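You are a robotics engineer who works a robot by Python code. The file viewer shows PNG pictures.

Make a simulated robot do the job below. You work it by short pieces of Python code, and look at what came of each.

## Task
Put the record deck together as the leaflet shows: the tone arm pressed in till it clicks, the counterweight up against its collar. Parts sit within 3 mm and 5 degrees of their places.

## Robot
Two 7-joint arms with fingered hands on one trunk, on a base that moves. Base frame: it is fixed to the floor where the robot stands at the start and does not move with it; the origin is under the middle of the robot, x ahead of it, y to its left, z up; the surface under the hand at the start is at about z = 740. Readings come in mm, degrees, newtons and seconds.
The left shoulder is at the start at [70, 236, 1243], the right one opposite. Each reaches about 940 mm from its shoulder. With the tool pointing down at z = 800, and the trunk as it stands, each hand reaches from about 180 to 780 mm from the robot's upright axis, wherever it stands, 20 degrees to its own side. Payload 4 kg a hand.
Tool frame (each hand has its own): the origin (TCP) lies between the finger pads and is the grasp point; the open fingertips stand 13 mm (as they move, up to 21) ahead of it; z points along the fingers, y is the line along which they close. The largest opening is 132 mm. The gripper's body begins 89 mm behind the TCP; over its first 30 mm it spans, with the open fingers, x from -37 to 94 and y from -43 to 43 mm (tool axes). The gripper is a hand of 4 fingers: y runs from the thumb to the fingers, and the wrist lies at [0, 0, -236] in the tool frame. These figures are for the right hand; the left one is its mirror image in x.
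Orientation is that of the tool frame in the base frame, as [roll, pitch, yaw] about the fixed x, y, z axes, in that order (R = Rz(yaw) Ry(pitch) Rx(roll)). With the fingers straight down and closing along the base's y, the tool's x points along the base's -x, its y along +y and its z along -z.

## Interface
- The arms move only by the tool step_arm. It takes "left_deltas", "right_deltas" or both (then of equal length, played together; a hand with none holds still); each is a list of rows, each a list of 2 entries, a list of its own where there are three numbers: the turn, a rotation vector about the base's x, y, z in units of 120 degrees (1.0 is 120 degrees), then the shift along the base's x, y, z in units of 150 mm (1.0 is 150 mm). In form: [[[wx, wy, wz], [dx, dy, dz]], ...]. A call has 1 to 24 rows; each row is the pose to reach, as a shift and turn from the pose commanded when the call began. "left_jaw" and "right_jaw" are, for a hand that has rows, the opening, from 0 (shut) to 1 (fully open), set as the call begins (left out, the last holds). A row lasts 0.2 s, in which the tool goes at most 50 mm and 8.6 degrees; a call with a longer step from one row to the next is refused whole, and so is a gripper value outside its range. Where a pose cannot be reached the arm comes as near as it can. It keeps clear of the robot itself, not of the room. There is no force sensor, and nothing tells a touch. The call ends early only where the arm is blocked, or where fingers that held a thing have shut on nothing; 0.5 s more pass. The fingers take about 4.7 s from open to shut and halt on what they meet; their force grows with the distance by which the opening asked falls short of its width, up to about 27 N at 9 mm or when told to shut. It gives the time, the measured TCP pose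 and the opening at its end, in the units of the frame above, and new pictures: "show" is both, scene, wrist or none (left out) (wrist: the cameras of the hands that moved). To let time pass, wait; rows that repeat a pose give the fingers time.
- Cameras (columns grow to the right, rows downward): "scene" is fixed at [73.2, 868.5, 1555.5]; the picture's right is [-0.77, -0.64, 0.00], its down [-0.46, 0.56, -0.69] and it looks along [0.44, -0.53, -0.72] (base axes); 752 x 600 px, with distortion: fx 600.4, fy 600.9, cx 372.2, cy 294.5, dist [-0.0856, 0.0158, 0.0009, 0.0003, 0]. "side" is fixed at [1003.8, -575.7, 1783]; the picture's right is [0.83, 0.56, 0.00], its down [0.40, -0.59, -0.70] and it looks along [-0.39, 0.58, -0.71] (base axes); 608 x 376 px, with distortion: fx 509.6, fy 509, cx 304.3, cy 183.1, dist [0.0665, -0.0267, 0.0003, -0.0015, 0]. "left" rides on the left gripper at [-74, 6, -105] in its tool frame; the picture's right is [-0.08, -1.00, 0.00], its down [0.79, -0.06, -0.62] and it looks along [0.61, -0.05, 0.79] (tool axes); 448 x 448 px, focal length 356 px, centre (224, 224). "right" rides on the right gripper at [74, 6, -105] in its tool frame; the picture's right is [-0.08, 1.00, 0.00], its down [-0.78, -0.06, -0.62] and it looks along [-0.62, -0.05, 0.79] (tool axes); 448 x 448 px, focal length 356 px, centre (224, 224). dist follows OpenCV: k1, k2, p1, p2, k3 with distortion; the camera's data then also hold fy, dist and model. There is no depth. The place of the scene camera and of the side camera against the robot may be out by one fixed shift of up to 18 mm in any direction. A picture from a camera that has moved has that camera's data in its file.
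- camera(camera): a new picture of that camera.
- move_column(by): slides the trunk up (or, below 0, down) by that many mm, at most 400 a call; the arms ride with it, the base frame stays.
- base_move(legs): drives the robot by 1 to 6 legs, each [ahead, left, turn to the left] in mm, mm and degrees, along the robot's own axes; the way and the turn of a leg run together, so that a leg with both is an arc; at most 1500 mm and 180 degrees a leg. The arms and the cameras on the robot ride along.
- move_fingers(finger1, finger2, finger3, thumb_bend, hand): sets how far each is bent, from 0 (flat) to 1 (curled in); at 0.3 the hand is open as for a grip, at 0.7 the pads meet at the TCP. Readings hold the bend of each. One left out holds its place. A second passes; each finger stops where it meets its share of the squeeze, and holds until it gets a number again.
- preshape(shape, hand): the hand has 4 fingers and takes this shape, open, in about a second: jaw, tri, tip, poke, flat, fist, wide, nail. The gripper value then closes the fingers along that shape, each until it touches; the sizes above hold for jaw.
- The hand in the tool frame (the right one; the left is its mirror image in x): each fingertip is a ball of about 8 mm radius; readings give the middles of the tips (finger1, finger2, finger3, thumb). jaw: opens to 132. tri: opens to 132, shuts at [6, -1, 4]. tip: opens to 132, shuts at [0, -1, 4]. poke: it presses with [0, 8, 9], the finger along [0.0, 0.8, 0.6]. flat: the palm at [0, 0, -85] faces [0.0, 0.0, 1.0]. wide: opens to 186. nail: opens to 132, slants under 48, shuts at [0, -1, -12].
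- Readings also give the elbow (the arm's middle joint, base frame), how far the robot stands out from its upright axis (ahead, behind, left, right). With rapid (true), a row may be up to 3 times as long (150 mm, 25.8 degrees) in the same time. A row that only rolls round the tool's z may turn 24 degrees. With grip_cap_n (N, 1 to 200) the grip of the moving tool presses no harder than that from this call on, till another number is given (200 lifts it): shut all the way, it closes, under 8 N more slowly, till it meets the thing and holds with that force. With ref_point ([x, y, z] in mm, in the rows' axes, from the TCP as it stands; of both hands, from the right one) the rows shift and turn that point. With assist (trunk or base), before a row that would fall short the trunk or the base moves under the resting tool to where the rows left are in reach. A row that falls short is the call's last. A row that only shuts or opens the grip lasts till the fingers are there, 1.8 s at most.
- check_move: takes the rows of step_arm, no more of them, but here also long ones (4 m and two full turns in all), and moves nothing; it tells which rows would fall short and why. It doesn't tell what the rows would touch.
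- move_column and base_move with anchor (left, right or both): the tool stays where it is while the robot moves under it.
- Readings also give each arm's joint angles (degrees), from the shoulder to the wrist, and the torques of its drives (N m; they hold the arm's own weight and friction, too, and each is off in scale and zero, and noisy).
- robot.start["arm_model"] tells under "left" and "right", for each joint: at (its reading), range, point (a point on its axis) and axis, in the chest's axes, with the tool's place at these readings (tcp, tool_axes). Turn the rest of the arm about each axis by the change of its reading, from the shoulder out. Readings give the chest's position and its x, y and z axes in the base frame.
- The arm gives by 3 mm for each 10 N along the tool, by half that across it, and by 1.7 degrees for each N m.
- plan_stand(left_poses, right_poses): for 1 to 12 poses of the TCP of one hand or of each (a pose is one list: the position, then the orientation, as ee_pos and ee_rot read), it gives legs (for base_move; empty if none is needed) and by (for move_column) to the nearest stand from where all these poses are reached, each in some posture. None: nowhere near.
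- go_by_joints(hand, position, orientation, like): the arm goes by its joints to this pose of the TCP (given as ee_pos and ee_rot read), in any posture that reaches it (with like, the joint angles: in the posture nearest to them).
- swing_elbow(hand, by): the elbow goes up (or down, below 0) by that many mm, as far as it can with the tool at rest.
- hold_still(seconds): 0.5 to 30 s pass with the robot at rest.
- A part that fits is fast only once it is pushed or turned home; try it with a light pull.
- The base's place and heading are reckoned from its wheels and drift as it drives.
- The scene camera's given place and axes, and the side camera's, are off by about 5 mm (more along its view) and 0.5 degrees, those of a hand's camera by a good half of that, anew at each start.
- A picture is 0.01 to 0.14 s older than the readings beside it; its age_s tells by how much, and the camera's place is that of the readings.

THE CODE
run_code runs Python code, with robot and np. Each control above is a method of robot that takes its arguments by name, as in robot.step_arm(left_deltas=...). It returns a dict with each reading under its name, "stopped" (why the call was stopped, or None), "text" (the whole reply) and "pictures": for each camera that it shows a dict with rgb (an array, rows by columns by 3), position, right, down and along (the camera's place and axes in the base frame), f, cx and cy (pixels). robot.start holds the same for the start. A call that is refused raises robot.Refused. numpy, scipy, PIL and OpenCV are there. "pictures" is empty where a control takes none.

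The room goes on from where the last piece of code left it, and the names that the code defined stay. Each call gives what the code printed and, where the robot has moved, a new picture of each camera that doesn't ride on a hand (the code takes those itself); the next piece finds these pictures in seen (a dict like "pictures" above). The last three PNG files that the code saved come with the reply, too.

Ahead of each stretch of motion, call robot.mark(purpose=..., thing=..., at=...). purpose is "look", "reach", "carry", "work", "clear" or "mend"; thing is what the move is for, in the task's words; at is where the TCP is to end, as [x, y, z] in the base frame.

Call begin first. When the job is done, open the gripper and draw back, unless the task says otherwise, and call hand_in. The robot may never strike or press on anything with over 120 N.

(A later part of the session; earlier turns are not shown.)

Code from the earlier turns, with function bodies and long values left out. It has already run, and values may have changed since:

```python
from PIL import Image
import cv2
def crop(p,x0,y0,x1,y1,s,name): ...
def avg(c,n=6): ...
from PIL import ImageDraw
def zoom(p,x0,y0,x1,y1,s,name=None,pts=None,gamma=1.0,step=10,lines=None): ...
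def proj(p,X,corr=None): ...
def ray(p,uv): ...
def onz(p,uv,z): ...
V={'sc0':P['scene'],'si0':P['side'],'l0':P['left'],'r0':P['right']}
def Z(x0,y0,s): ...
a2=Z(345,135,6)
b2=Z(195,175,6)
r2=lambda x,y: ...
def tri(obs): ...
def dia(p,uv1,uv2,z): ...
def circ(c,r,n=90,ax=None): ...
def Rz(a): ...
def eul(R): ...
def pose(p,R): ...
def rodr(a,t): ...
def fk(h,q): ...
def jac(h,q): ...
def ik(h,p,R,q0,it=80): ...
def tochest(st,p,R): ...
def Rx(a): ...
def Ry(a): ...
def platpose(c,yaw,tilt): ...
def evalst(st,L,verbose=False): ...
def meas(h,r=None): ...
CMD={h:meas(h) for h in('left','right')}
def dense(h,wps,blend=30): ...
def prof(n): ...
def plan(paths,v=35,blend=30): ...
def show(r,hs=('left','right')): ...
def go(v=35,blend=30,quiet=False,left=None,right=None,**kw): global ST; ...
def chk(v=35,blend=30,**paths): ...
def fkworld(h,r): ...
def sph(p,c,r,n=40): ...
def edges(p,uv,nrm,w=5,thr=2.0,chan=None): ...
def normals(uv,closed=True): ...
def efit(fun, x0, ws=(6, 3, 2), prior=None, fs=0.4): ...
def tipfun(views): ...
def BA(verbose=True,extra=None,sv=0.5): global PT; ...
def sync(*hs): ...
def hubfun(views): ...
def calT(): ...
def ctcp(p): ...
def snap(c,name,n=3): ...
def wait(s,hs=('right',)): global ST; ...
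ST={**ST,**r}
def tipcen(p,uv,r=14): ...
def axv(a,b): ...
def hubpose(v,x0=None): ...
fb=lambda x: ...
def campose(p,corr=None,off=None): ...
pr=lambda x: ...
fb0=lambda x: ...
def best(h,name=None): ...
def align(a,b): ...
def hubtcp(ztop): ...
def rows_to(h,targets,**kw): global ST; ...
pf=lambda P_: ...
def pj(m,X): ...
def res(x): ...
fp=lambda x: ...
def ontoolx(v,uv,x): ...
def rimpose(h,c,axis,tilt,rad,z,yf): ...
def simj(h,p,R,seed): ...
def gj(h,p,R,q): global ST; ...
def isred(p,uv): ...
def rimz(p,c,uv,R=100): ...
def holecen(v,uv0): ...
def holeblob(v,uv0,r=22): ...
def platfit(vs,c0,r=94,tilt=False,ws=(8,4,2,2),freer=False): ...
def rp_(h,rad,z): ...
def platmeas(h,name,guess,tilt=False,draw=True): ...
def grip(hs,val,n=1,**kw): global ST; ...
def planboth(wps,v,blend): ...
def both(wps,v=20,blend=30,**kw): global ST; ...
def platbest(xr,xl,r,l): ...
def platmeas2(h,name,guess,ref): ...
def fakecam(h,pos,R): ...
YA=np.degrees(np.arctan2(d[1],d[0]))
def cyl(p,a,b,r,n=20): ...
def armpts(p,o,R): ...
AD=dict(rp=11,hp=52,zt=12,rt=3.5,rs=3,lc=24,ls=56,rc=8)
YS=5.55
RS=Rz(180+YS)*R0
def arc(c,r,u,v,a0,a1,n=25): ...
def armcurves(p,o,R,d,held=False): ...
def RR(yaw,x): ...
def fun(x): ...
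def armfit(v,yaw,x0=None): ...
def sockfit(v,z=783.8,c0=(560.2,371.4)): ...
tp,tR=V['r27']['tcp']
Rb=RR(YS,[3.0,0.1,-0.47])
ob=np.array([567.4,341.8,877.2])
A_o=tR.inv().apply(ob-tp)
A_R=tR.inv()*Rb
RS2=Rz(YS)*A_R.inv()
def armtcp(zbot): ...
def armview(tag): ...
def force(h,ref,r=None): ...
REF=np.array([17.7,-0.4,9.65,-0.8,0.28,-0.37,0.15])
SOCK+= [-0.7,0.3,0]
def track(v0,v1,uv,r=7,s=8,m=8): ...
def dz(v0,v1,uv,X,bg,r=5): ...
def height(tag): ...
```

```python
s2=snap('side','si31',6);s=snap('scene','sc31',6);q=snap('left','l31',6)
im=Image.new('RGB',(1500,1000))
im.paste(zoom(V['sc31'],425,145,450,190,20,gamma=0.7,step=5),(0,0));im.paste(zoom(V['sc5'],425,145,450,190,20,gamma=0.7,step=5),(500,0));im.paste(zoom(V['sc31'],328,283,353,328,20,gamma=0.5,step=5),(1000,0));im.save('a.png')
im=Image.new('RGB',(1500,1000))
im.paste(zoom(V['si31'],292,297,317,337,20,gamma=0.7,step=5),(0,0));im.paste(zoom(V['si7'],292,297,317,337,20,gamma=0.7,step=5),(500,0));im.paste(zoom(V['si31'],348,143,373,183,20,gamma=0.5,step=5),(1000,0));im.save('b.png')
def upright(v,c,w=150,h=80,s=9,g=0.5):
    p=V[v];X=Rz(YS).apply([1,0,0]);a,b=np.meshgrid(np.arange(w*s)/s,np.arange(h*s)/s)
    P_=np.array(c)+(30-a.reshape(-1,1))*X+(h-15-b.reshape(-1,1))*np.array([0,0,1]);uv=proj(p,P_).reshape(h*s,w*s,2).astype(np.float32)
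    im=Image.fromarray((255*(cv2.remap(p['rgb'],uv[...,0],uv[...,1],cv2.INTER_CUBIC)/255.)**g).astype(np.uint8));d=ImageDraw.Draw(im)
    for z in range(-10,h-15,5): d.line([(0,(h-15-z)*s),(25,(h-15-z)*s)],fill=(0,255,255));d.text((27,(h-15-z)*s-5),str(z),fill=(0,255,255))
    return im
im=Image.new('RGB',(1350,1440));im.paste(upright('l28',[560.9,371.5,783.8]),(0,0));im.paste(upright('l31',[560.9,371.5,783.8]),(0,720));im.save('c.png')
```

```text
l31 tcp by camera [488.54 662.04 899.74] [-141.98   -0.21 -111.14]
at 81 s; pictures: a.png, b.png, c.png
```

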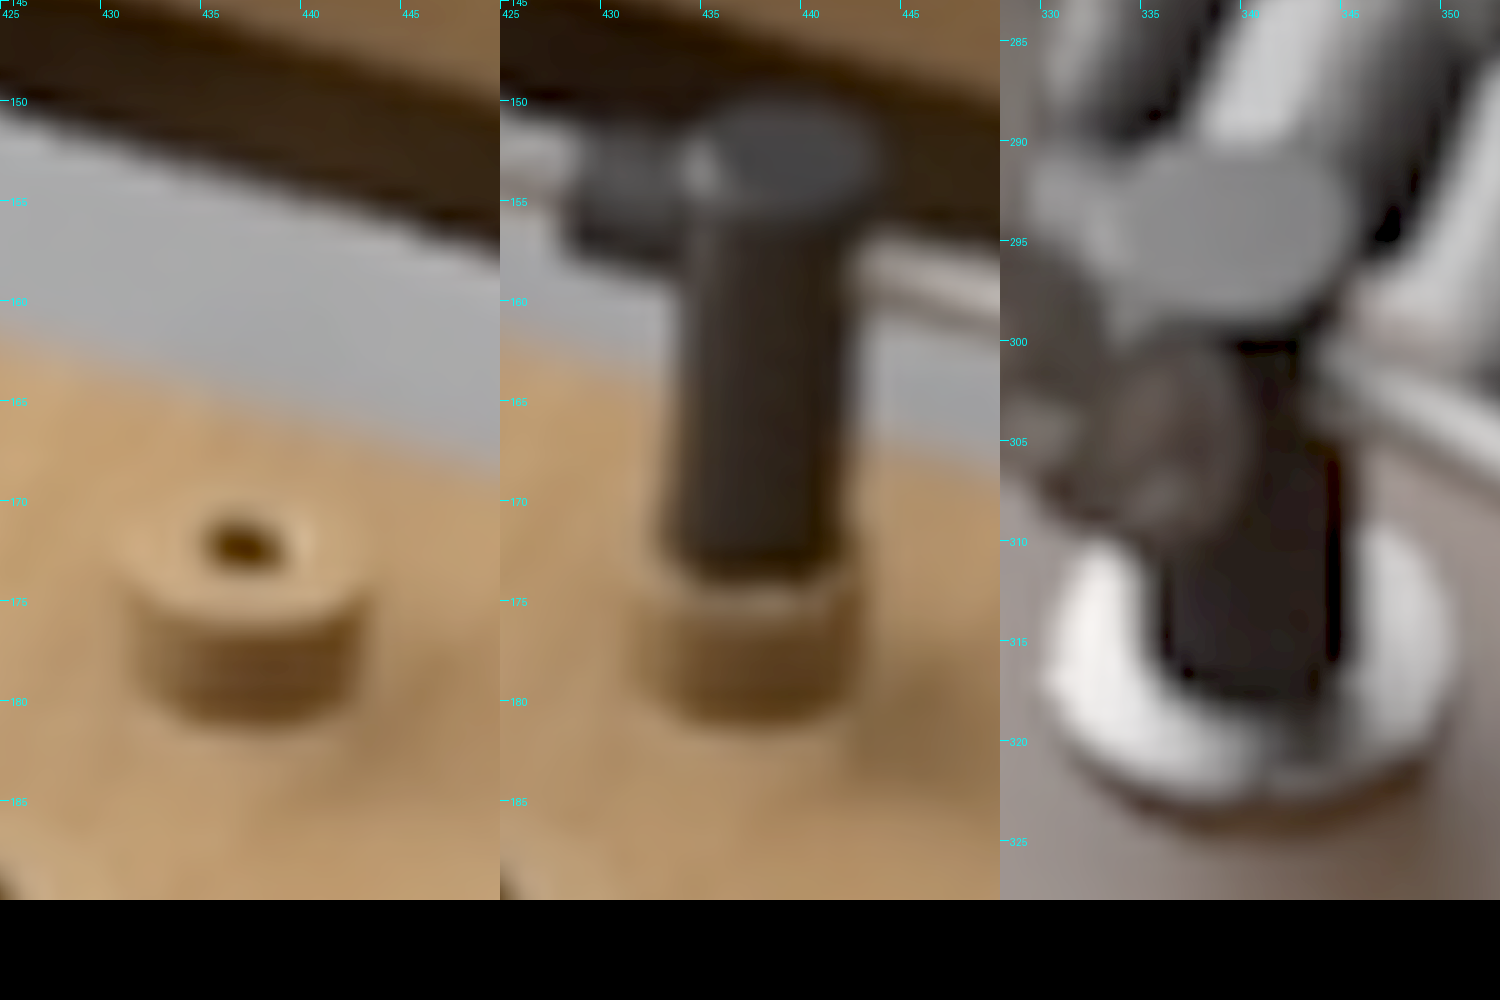

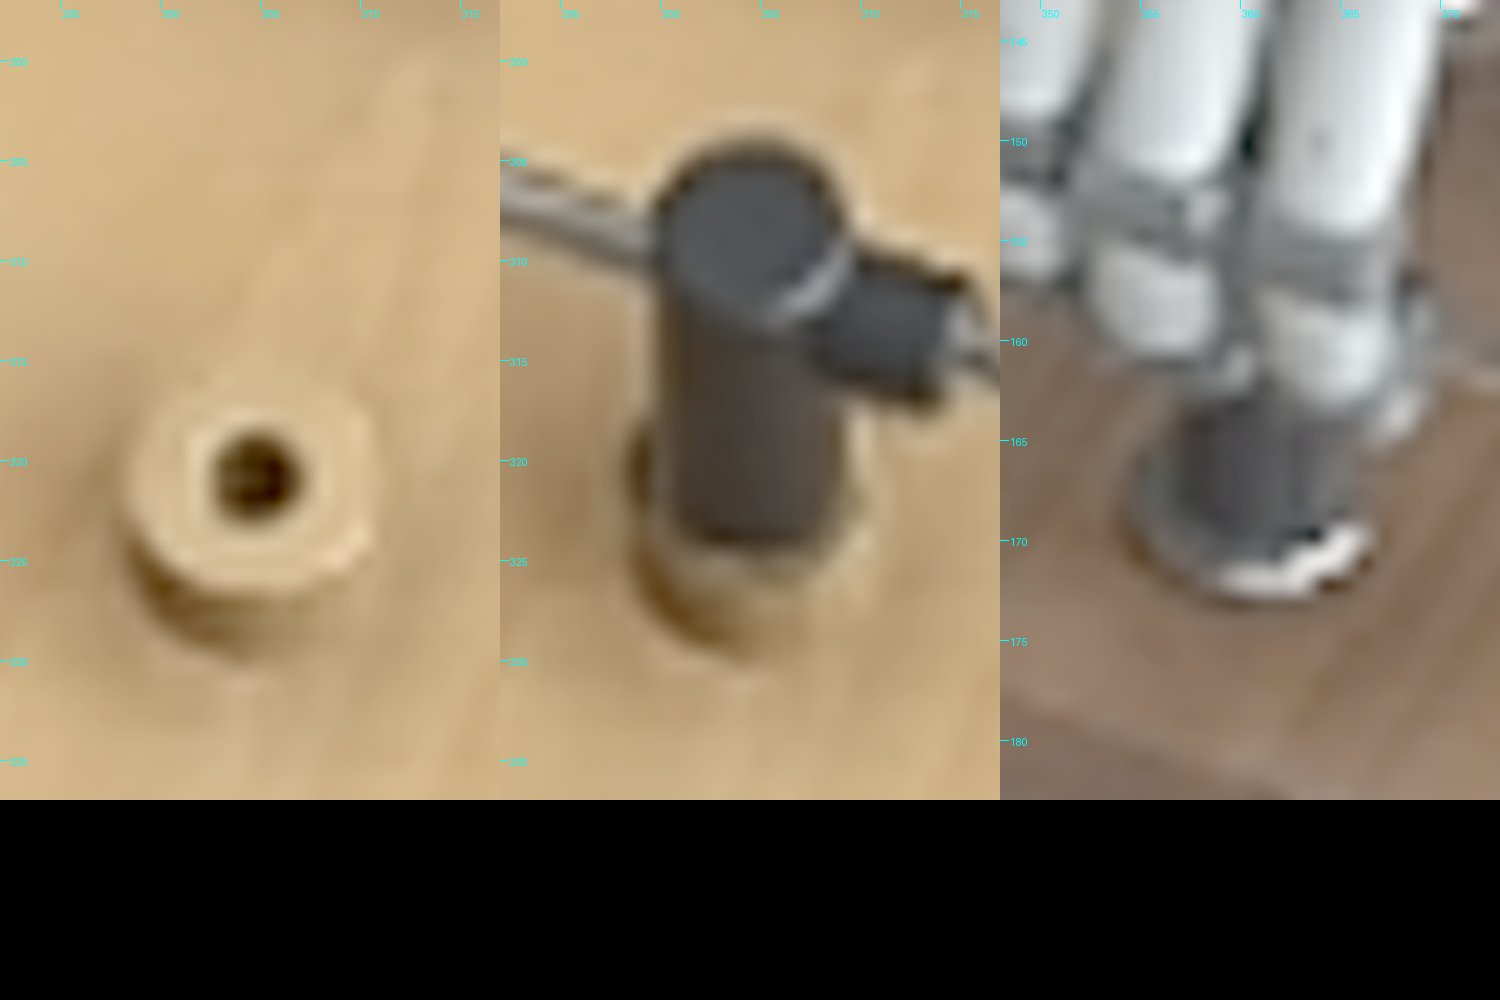

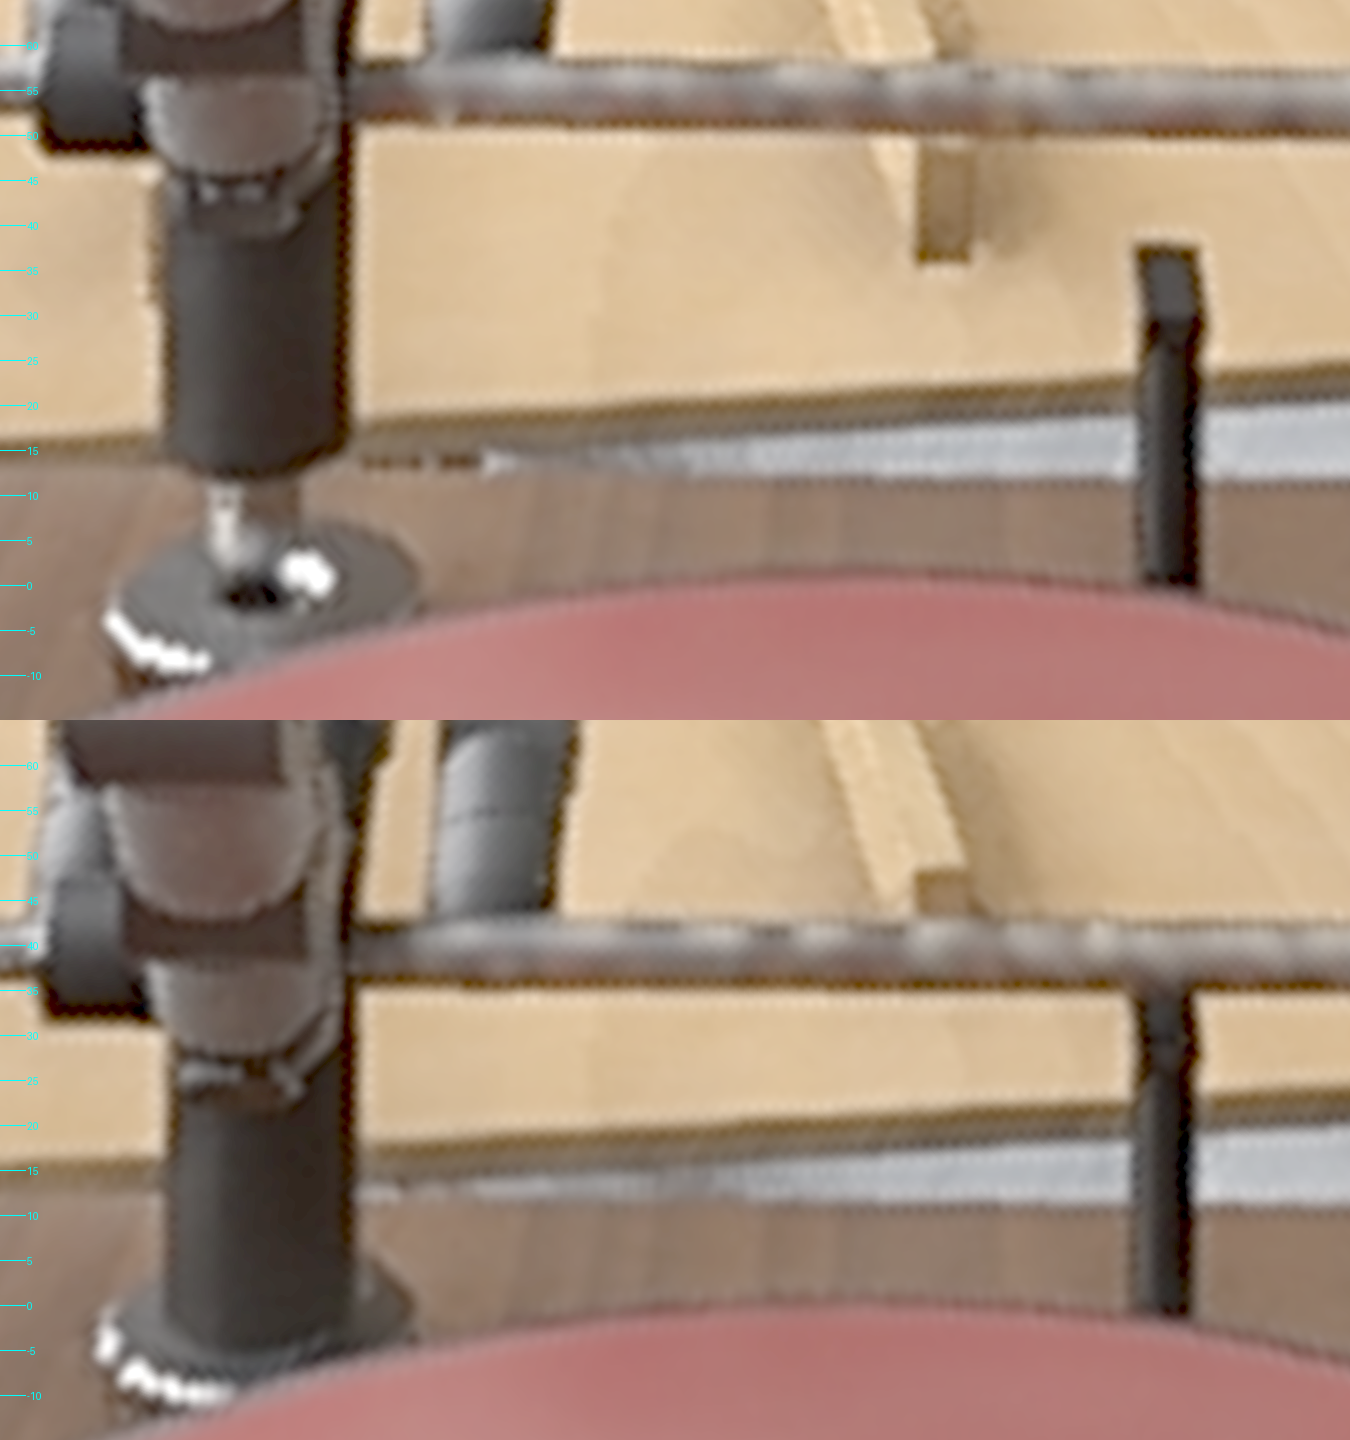

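```python
for i,z in enumerate((774.5,771.5)):
    rows_to('right',[armtcp(z+1.5),armtcp(z),armtcp(z)])
    F=force('right',REF);print('F',F);armview(str(32+i));height(str(32+i))
    print('slip px',track('r29','r'+str(32+i),(217,192),14,4,14))
    d_=dz('l29','l'+str(32+i),(290,281),[580,373,822],[(193,280),(302,247)])
    if ST['stopped'] or F[2]>35 or d_<-1: break
im=Image.new('RGB',(1350,1440));im.paste(upright('l31',[560.9,371.5,783.8]),(0,0));im.paste(upright('l'+str(32+i),[560.9,371.5,783.8]),(0,720));im.save('c.png')
```

```text
t 81.3 stopped: None
right pos [559.8, 371.1, 829.9] cmd [559.2 371.7 819.2] rot [177.2, -0.5, 5.9] w 15.3 
 tips [[22.8, 12.0, 4.9], [0.4, 16.1, 5.5], [-23.3, 9.0, 5.5], [0.0, -16.7, 2.3]] bend [0.67, 0.65, 0.7, 0.64] 
 q [95.5, 7.4, -115.5, 89.3, -68.0, 5.1, -91.2] tq [6.65, -2.45, 3.5, -0.88, 1.82, -0.58, 0.14]
F [-1.37 -3.82 27.78]
r32 tcp by camera [558.88 370.74 829.75] [177.16  -0.53   5.86]
l32 tcp by camera [489.42 662.08 899.78] [-141.92   -0.19 -111.09]
by readings: post top [560.31 371.47 835.17] pin tip [561.09 371.65 771.67] [ 0.1  -0.72  5.44]
dz collar 0.09 stub -0.95 scene top 1.16 head 1.87
slip px [4.5 1. ]
t 82.0 stopped: None
right pos [559.9, 371.2, 829.5] cmd [559.2 371.7 816.2] rot [177.2, -0.6, 5.9] w 15.3 
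 tips [[22.8, 12.0, 4.9], [0.4, 16.1, 5.5], [-23.3, 9.0, 5.5], [0.5, -16.4, 1.5]] bend [0.67, 0.65, 0.7, 0.64] 
 q [95.4, 7.4, -115.5, 89.1, -68.0, 5.1, -91.4] tq [5.36, -1.16, 2.03, -1.47, 2.01, -0.87, 0.05]
F [-3.28 -3.94 32.58]
r33 tcp by camera [558.91 370.84 829.36] [177.18  -0.6    5.89]
l33 tcp by camera [489.05 662.07 899.91] [-141.89   -0.18 -111.09]
by readings: post top [560.37 371.57 834.78] pin tip [561.24 371.77 771.28] [ 0.1  -0.8   5.46]
dz collar 0.2 stub 0.13 scene top 1.18 head 1.87
slip px [5.5  1.75]
at 82 s; pictures: scene, side, a.png, b.png, c.png
```

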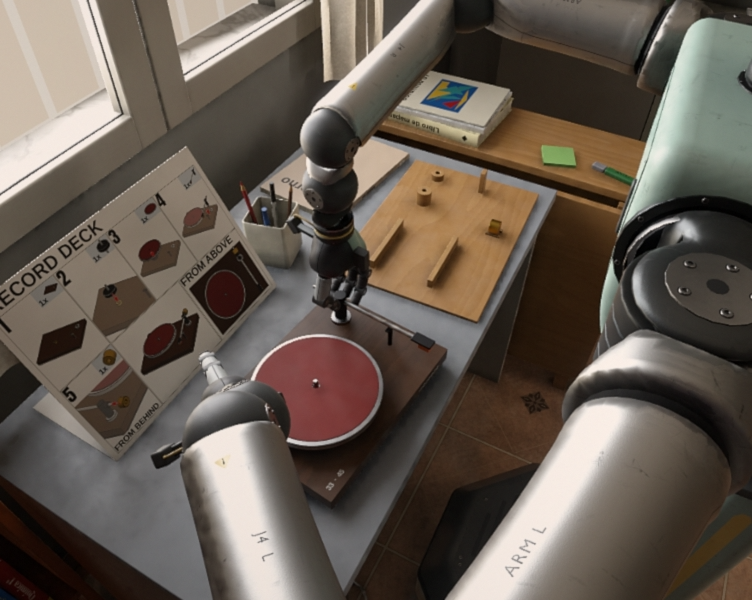

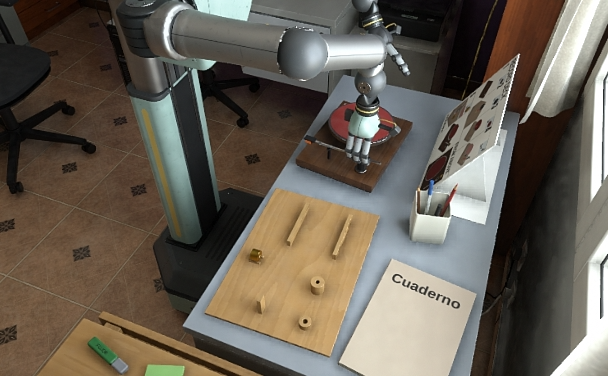

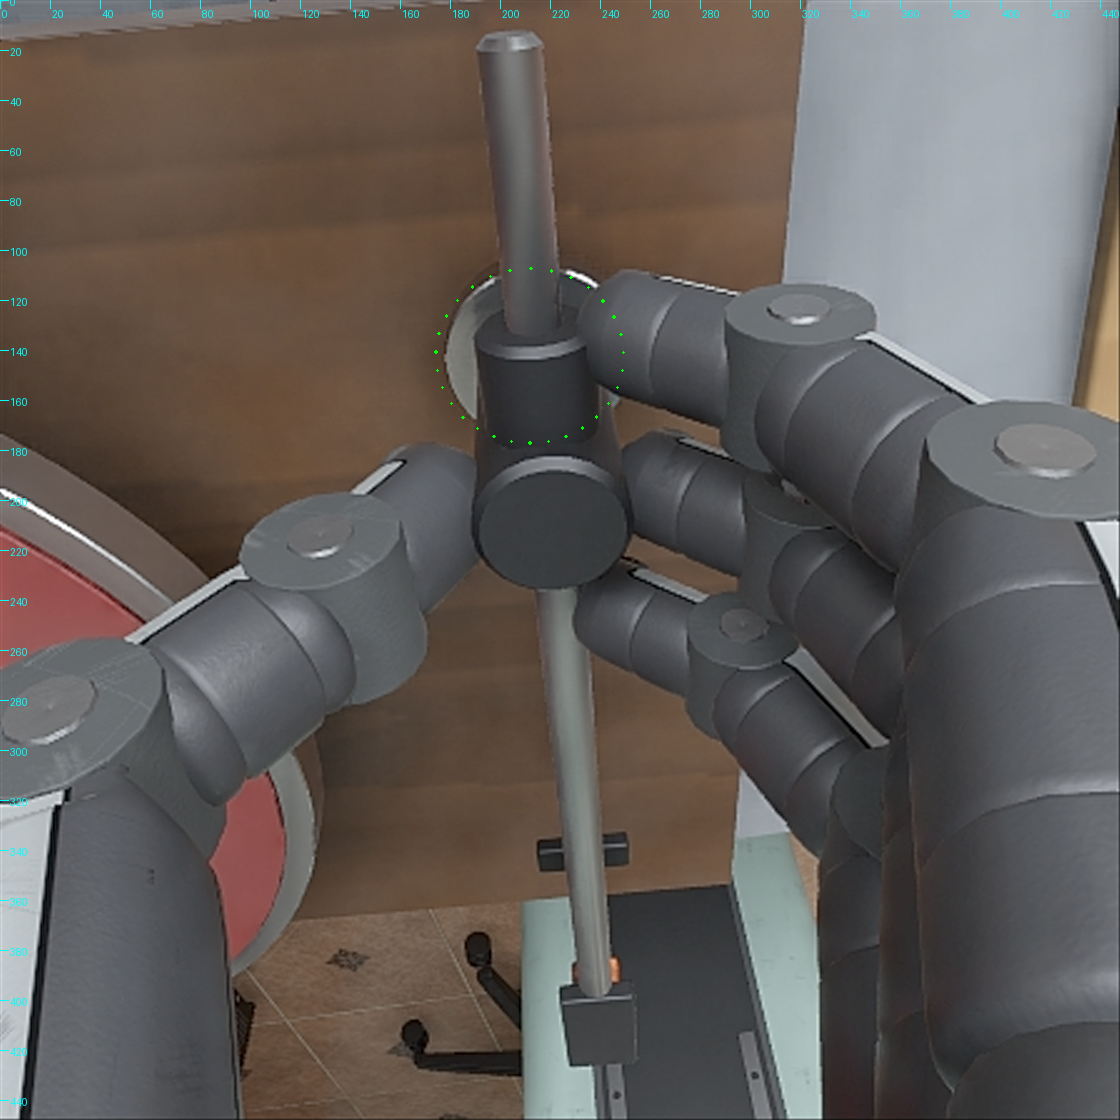

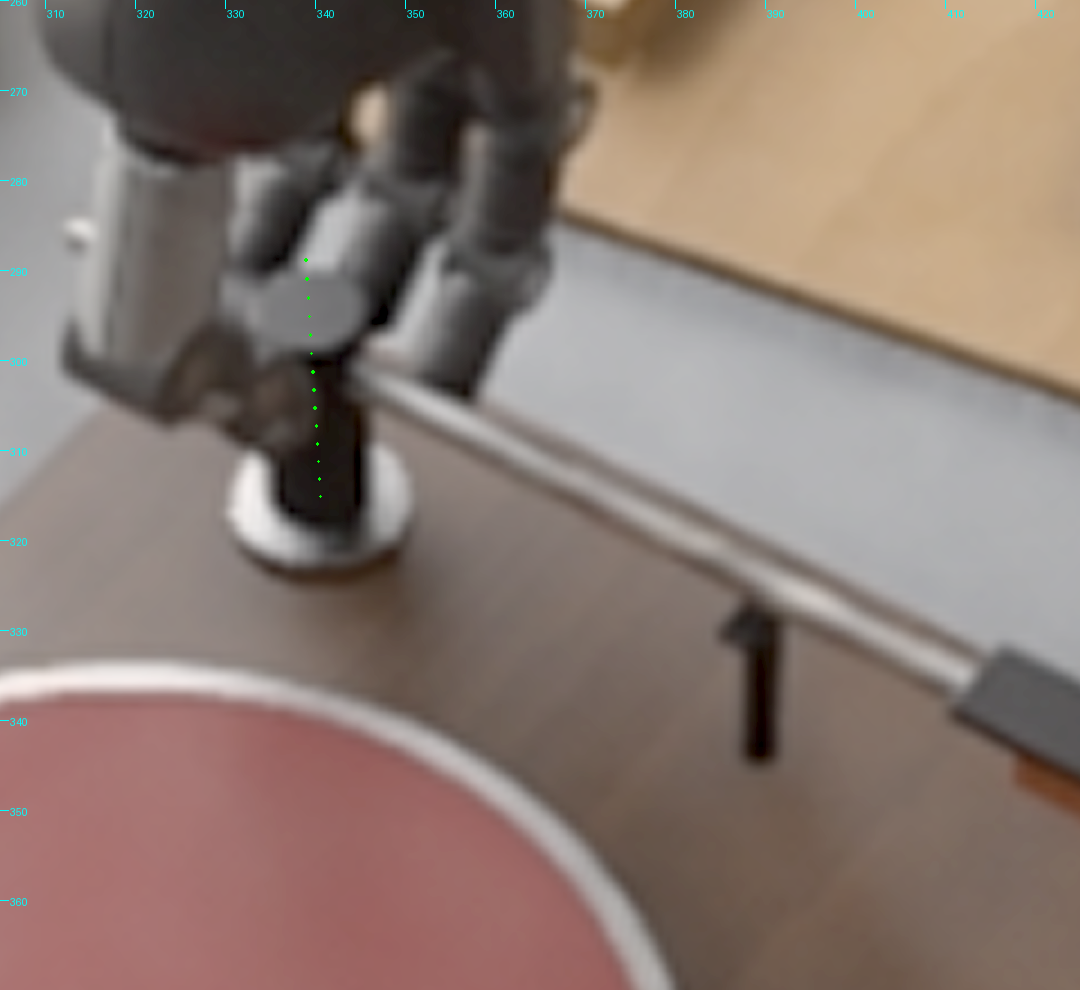

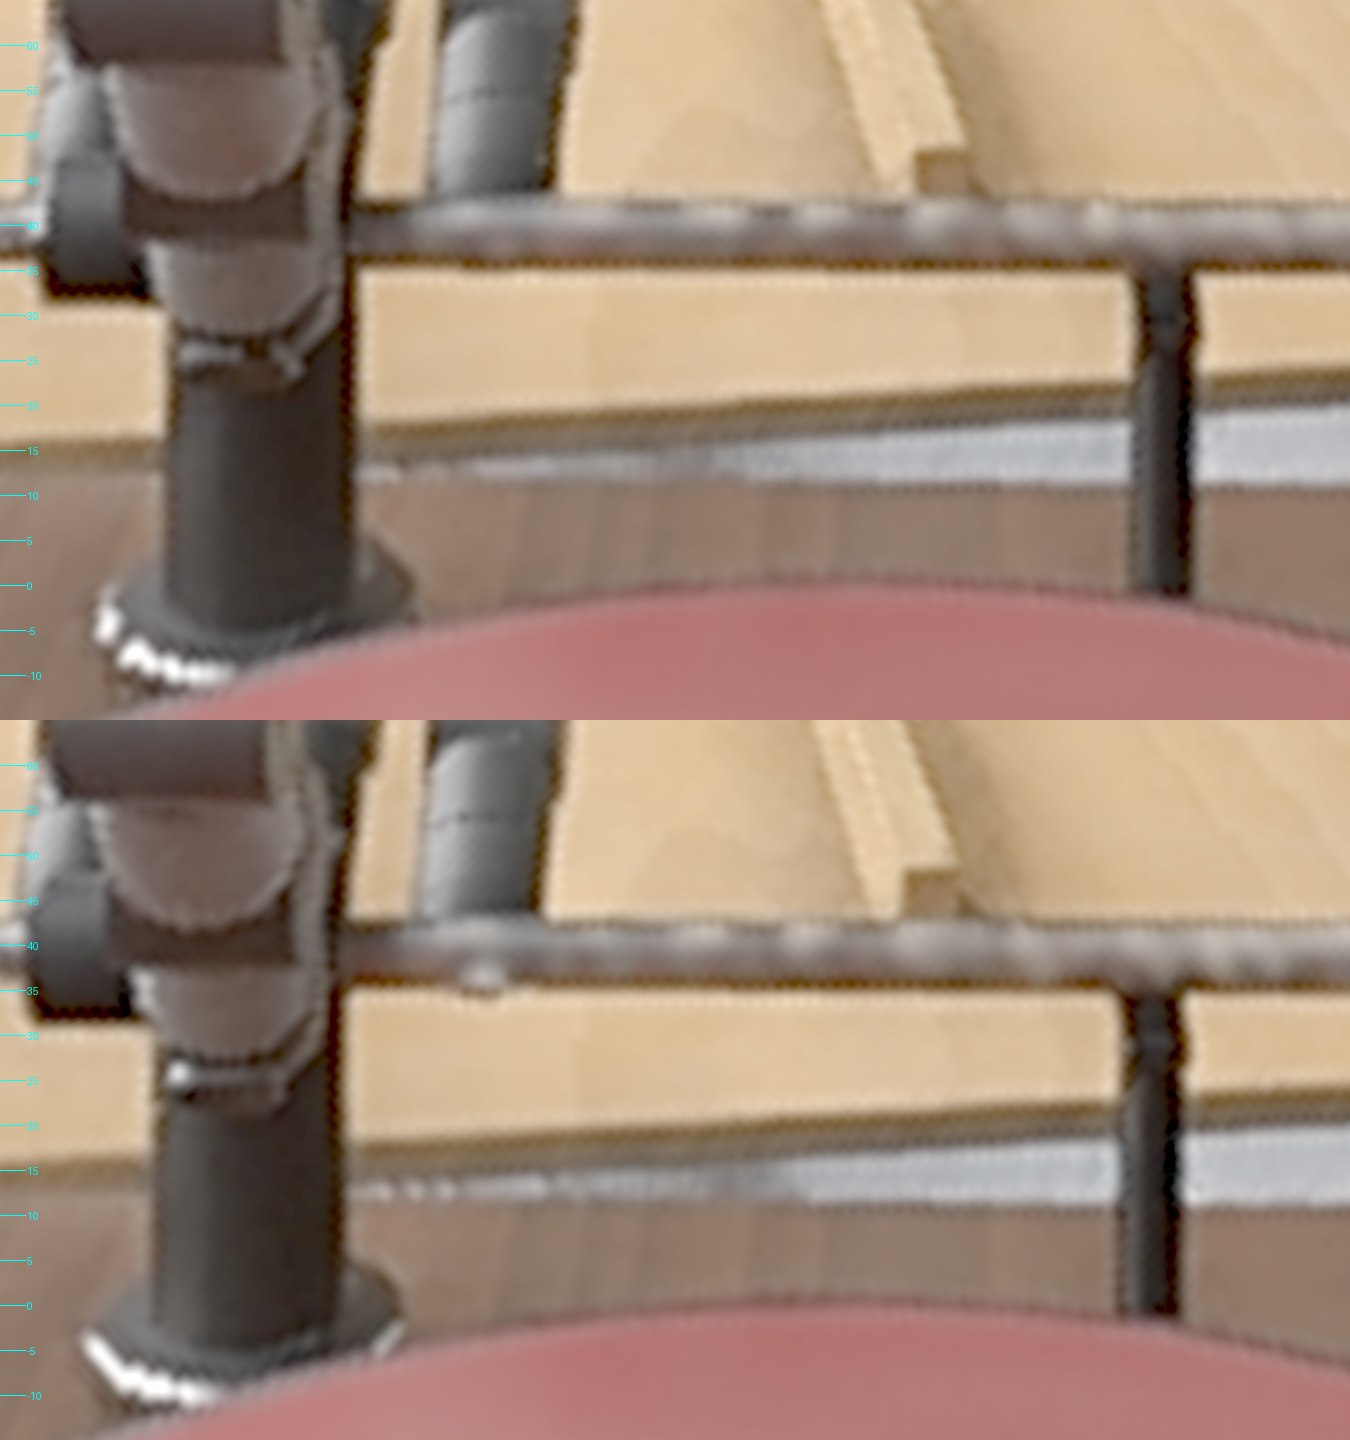

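```python
rows_to('right',[armtcp(z) for z in(774,778,782,785,787,788.2,788.6,788.6)])
F=force('right',REF);print('F',F);armview('34');height('34')
print('slip px',track('r29','r34',(217,192),14,4,14),'plinth',track('sc29','sc34',(446,349),8),track('sc29','sc34',(340,322),6))
```

```text
t 83.7 stopped: None
right pos [558.9, 370.5, 831.9] cmd [559.2 371.7 833.3] rot [176.7, 0.0, 6.0] w 13.6 
 tips [[22.8, 12.0, 4.9], [0.4, 16.1, 5.5], [-23.3, 9.0, 5.5], [-0.1, -17.1, 3.2]] bend [0.67, 0.65, 0.7, 0.65] 
 q [95.8, 7.3, -115.3, 89.6, -68.7, 5.6, -91.0] tq [18.9, -0.6, 11.05, -0.8, 0.32, -0.05, 0.06]
F [ 1.2  -0.25 -4.09]
r34 tcp by camera [559.18 370.09 831.12] [176.74  -0.09   6.  ]
l34 tcp by camera [490.35 662.55 900.81] [-142.03   -0.3  -111.13]
by readings: post top [560.04 370.89 836.84] pin tip [560.36 370.51 773.34] [-0.37 -0.25  5.56]
dz collar 0.15 stub 0.3 scene top 1.18 head 1.87
slip px [ 4.   -1.75] plinth [0. 0.] [0.12 0.  ]
at 84 s; pictures: scene, side, a.png, b.png, c.png
```

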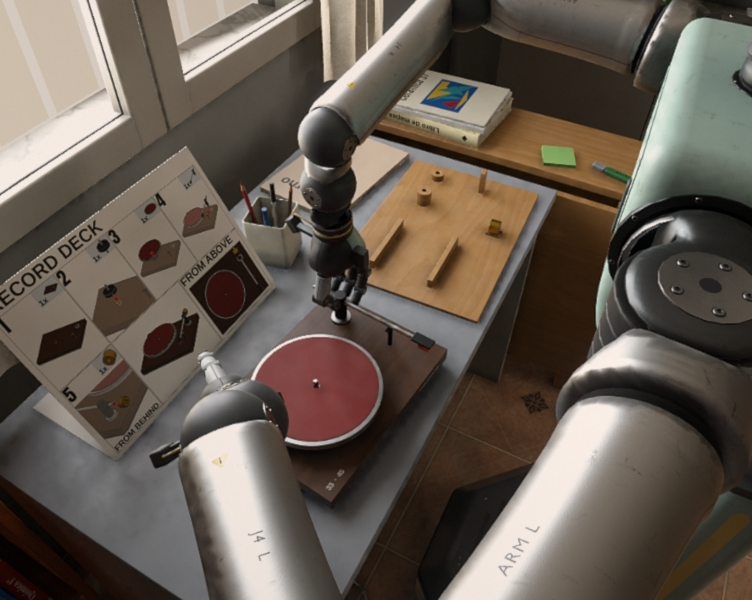

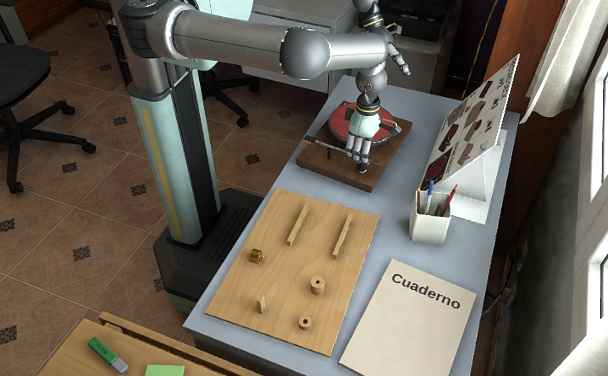

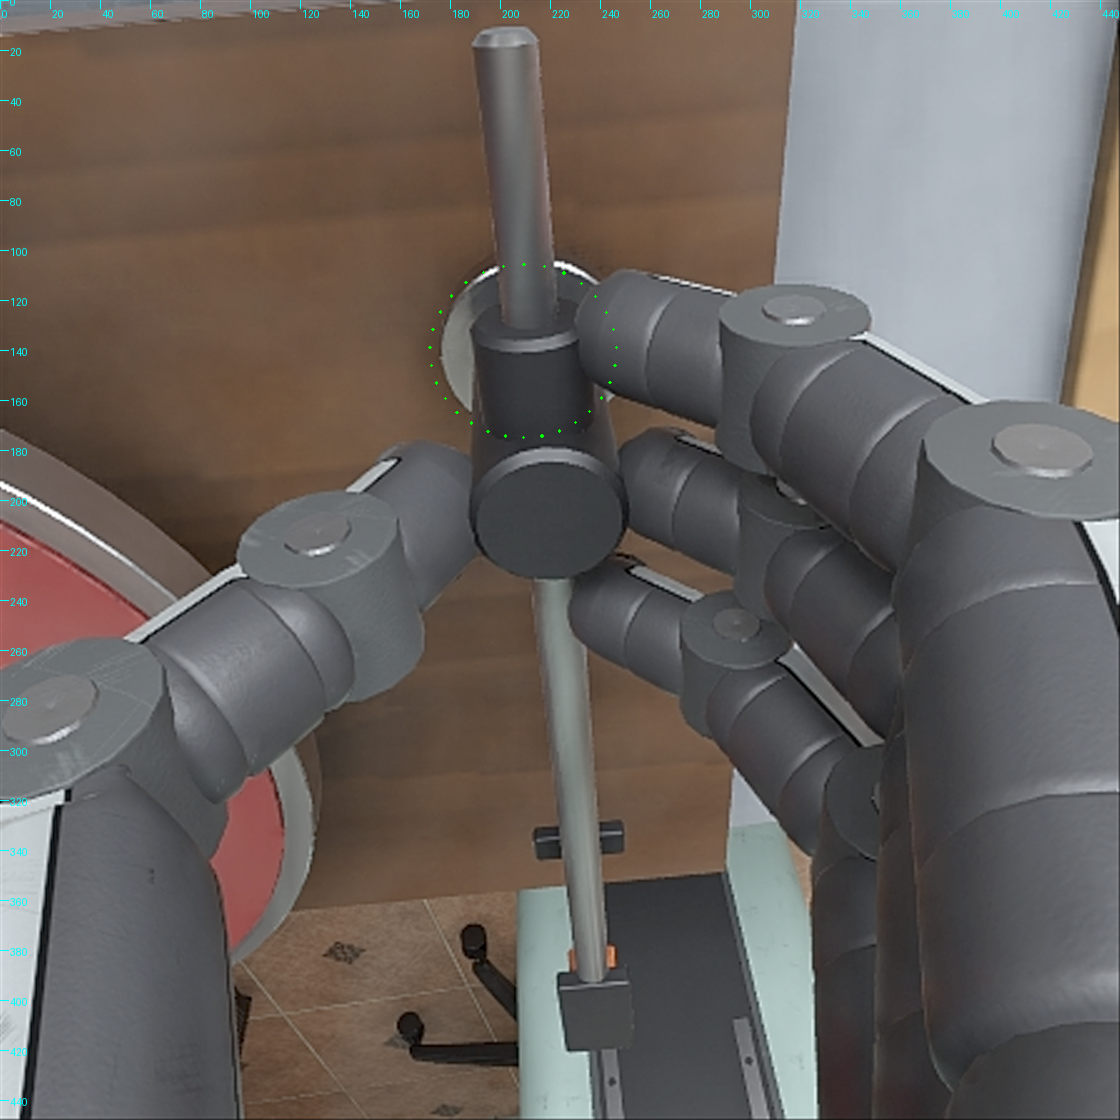

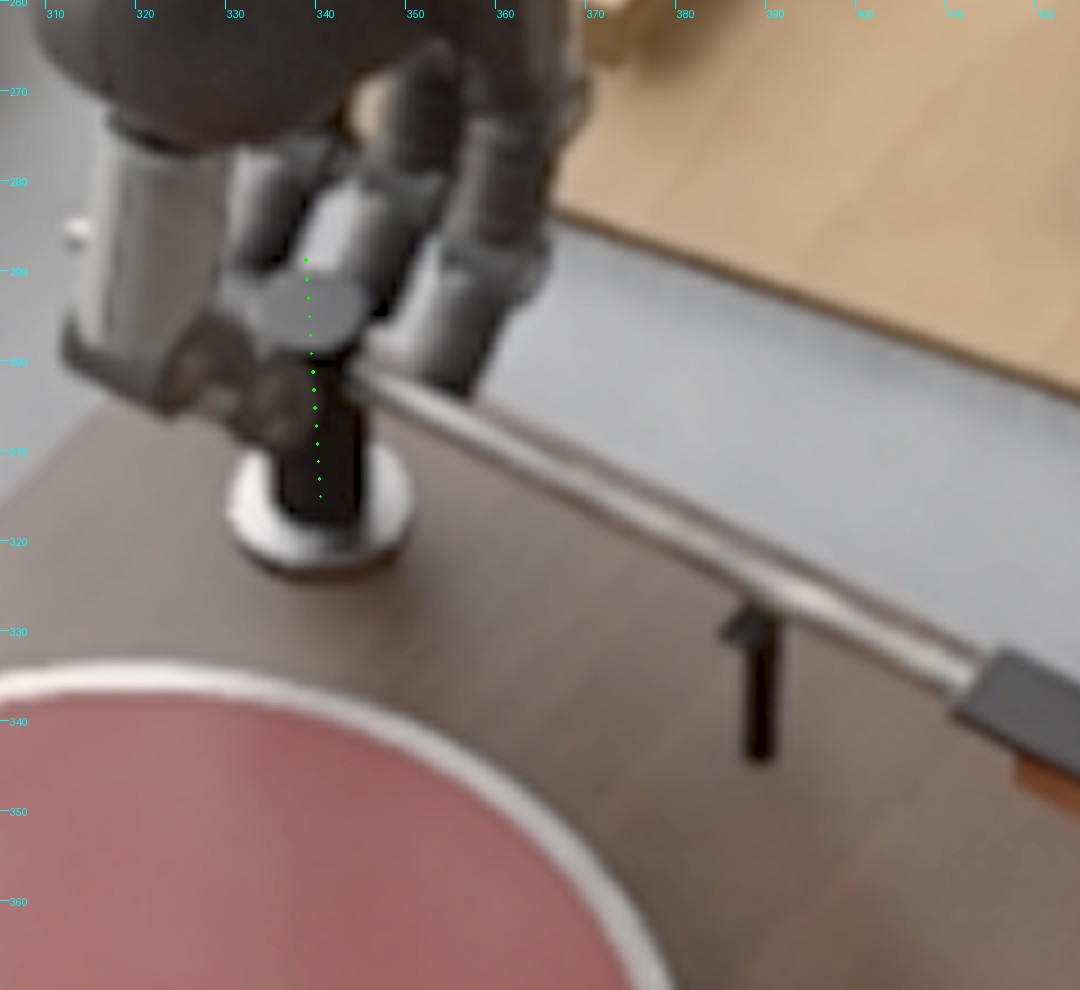

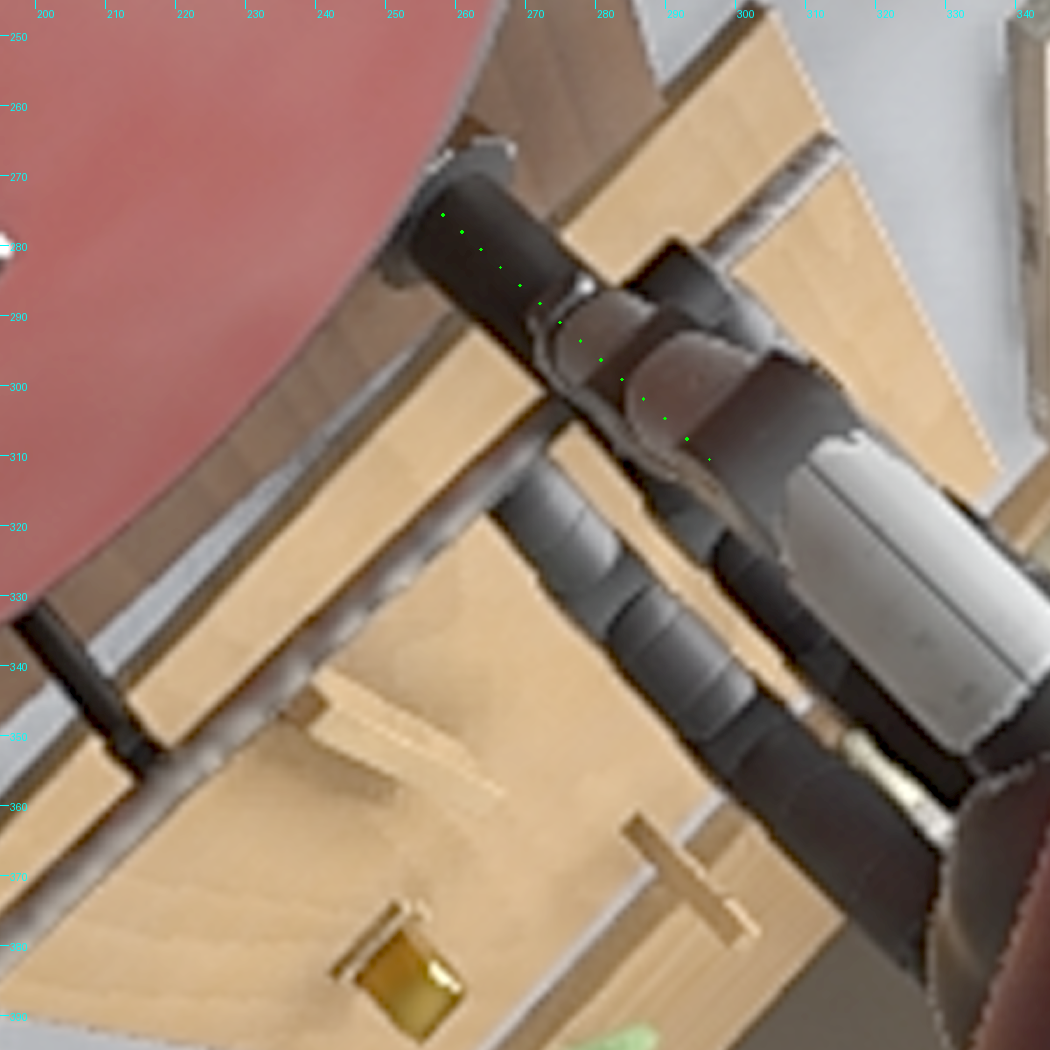

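```python
robot.mark(purpose='clear',thing='tone arm',at=[560,371,875])
rows_to('right',[armtcp(787),armtcp(786.5),armtcp(786.5)],right_jaw=0.42)
print(ST['right_grip_width'])
if ST['right_grip_width']<30: wait(0.5)
go(v=18,right=[([562,371,872],RS)])
p=snap('right','r35');q=snap('left','l35');s=snap('scene','sc35');snap('side','si35')
zoom(p,0,0,448,448,2.2,'a.png',step=20,gamma=0.7)
CW=tri({'sc0':a2(897,548),'si0':b2(363,478)});print(CW)
XB=Rz(YA).apply([1,0,0])
def cwpts(c,ax,R=14,L=20): return np.r_[circ(c+ax*L/2,R,36,ax),circ(c-ax*L/2,R,36,ax),circ(c+ax*L/2,5,16,ax)]
im=Image.new('RGB',(1440,960))
for i,v in enumerate(['r23','r24','l4','r13','l35','r0']):
    c=CW+([1.5,-1.5,0] if v!='r0' else 0);u,w=proj(V[v],c)[0].round()
    hw=30 if v not in('r13',) else 45
    im.paste(zoom(V[v],u-hw,w-hw,u+hw,w+hw,240/hw,gamma=0.7,pts=proj(V[v],cwpts(c,XB))),(480*(i%3),480*(i//3)))
im.save('b.png')
```

```text
t 84.8 stopped: None
right pos [558.3, 371.1, 831.3] cmd [559.2 371.7 831.2] rot [176.9, -0.1, 5.9] w 28.6 
 tips [[23.0, 21.8, 5.1], [-0.3, 22.6, 4.2], [-22.7, 17.6, 5.4], [-0.4, -25.2, 3.0]] bend [0.62, 0.61, 0.64, 0.6] 
 q [95.7, 7.4, -115.3, 89.8, -68.5, 5.5, -90.9] tq [16.62, 0.8, 9.56, -0.68, 0.17, -0.32, 0.09]
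28.6
t 85.5 stopped: None
right pos [558.4, 370.8, 831.1] cmd [559.2 371.7 831.2] rot [176.8, -0.1, 6.0] w 55.5 
 tips [[22.9, 35.9, 4.5], [-0.1, 35.2, 5.5], [-23.1, 34.4, 5.4], [0.2, -38.6, 3.5]] bend [0.53, 0.53, 0.54, 0.53] 
 q [95.7, 7.4, -115.3, 89.8, -68.5, 5.5, -90.9] tq [17.64, -0.54, 8.8, -0.93, 0.12, -0.3, 0.19]
t 86.8 stopped: None
right pos [563.1, 370.1, 872.6] cmd [562. 371. 872.] rot [179.6, -0.3, 5.4] w 55.5 
 tips [[22.9, 35.9, 4.5], [0.2, 36.2, 5.8], [-23.1, 34.4, 5.4], [0.2, -38.6, 3.5]] bend [0.53, 0.53, 0.54, 0.53] 
 q [99.3, 11.3, -112.0, 94.0, -69.6, 7.3, -90.1] tq [16.87, -0.22, 9.16, -1.72, 0.15, -0.19, 0.02]
r35 tcp by camera [563.01 370.43 871.37] [179.48  -0.36   5.36]
l35 tcp by camera [490.2  663.12 899.81] [-142.05   -0.33 -111.13]
[490.53 -20.86 765.17]
at 87 s; pictures: scene, side, a.png, b.png
```

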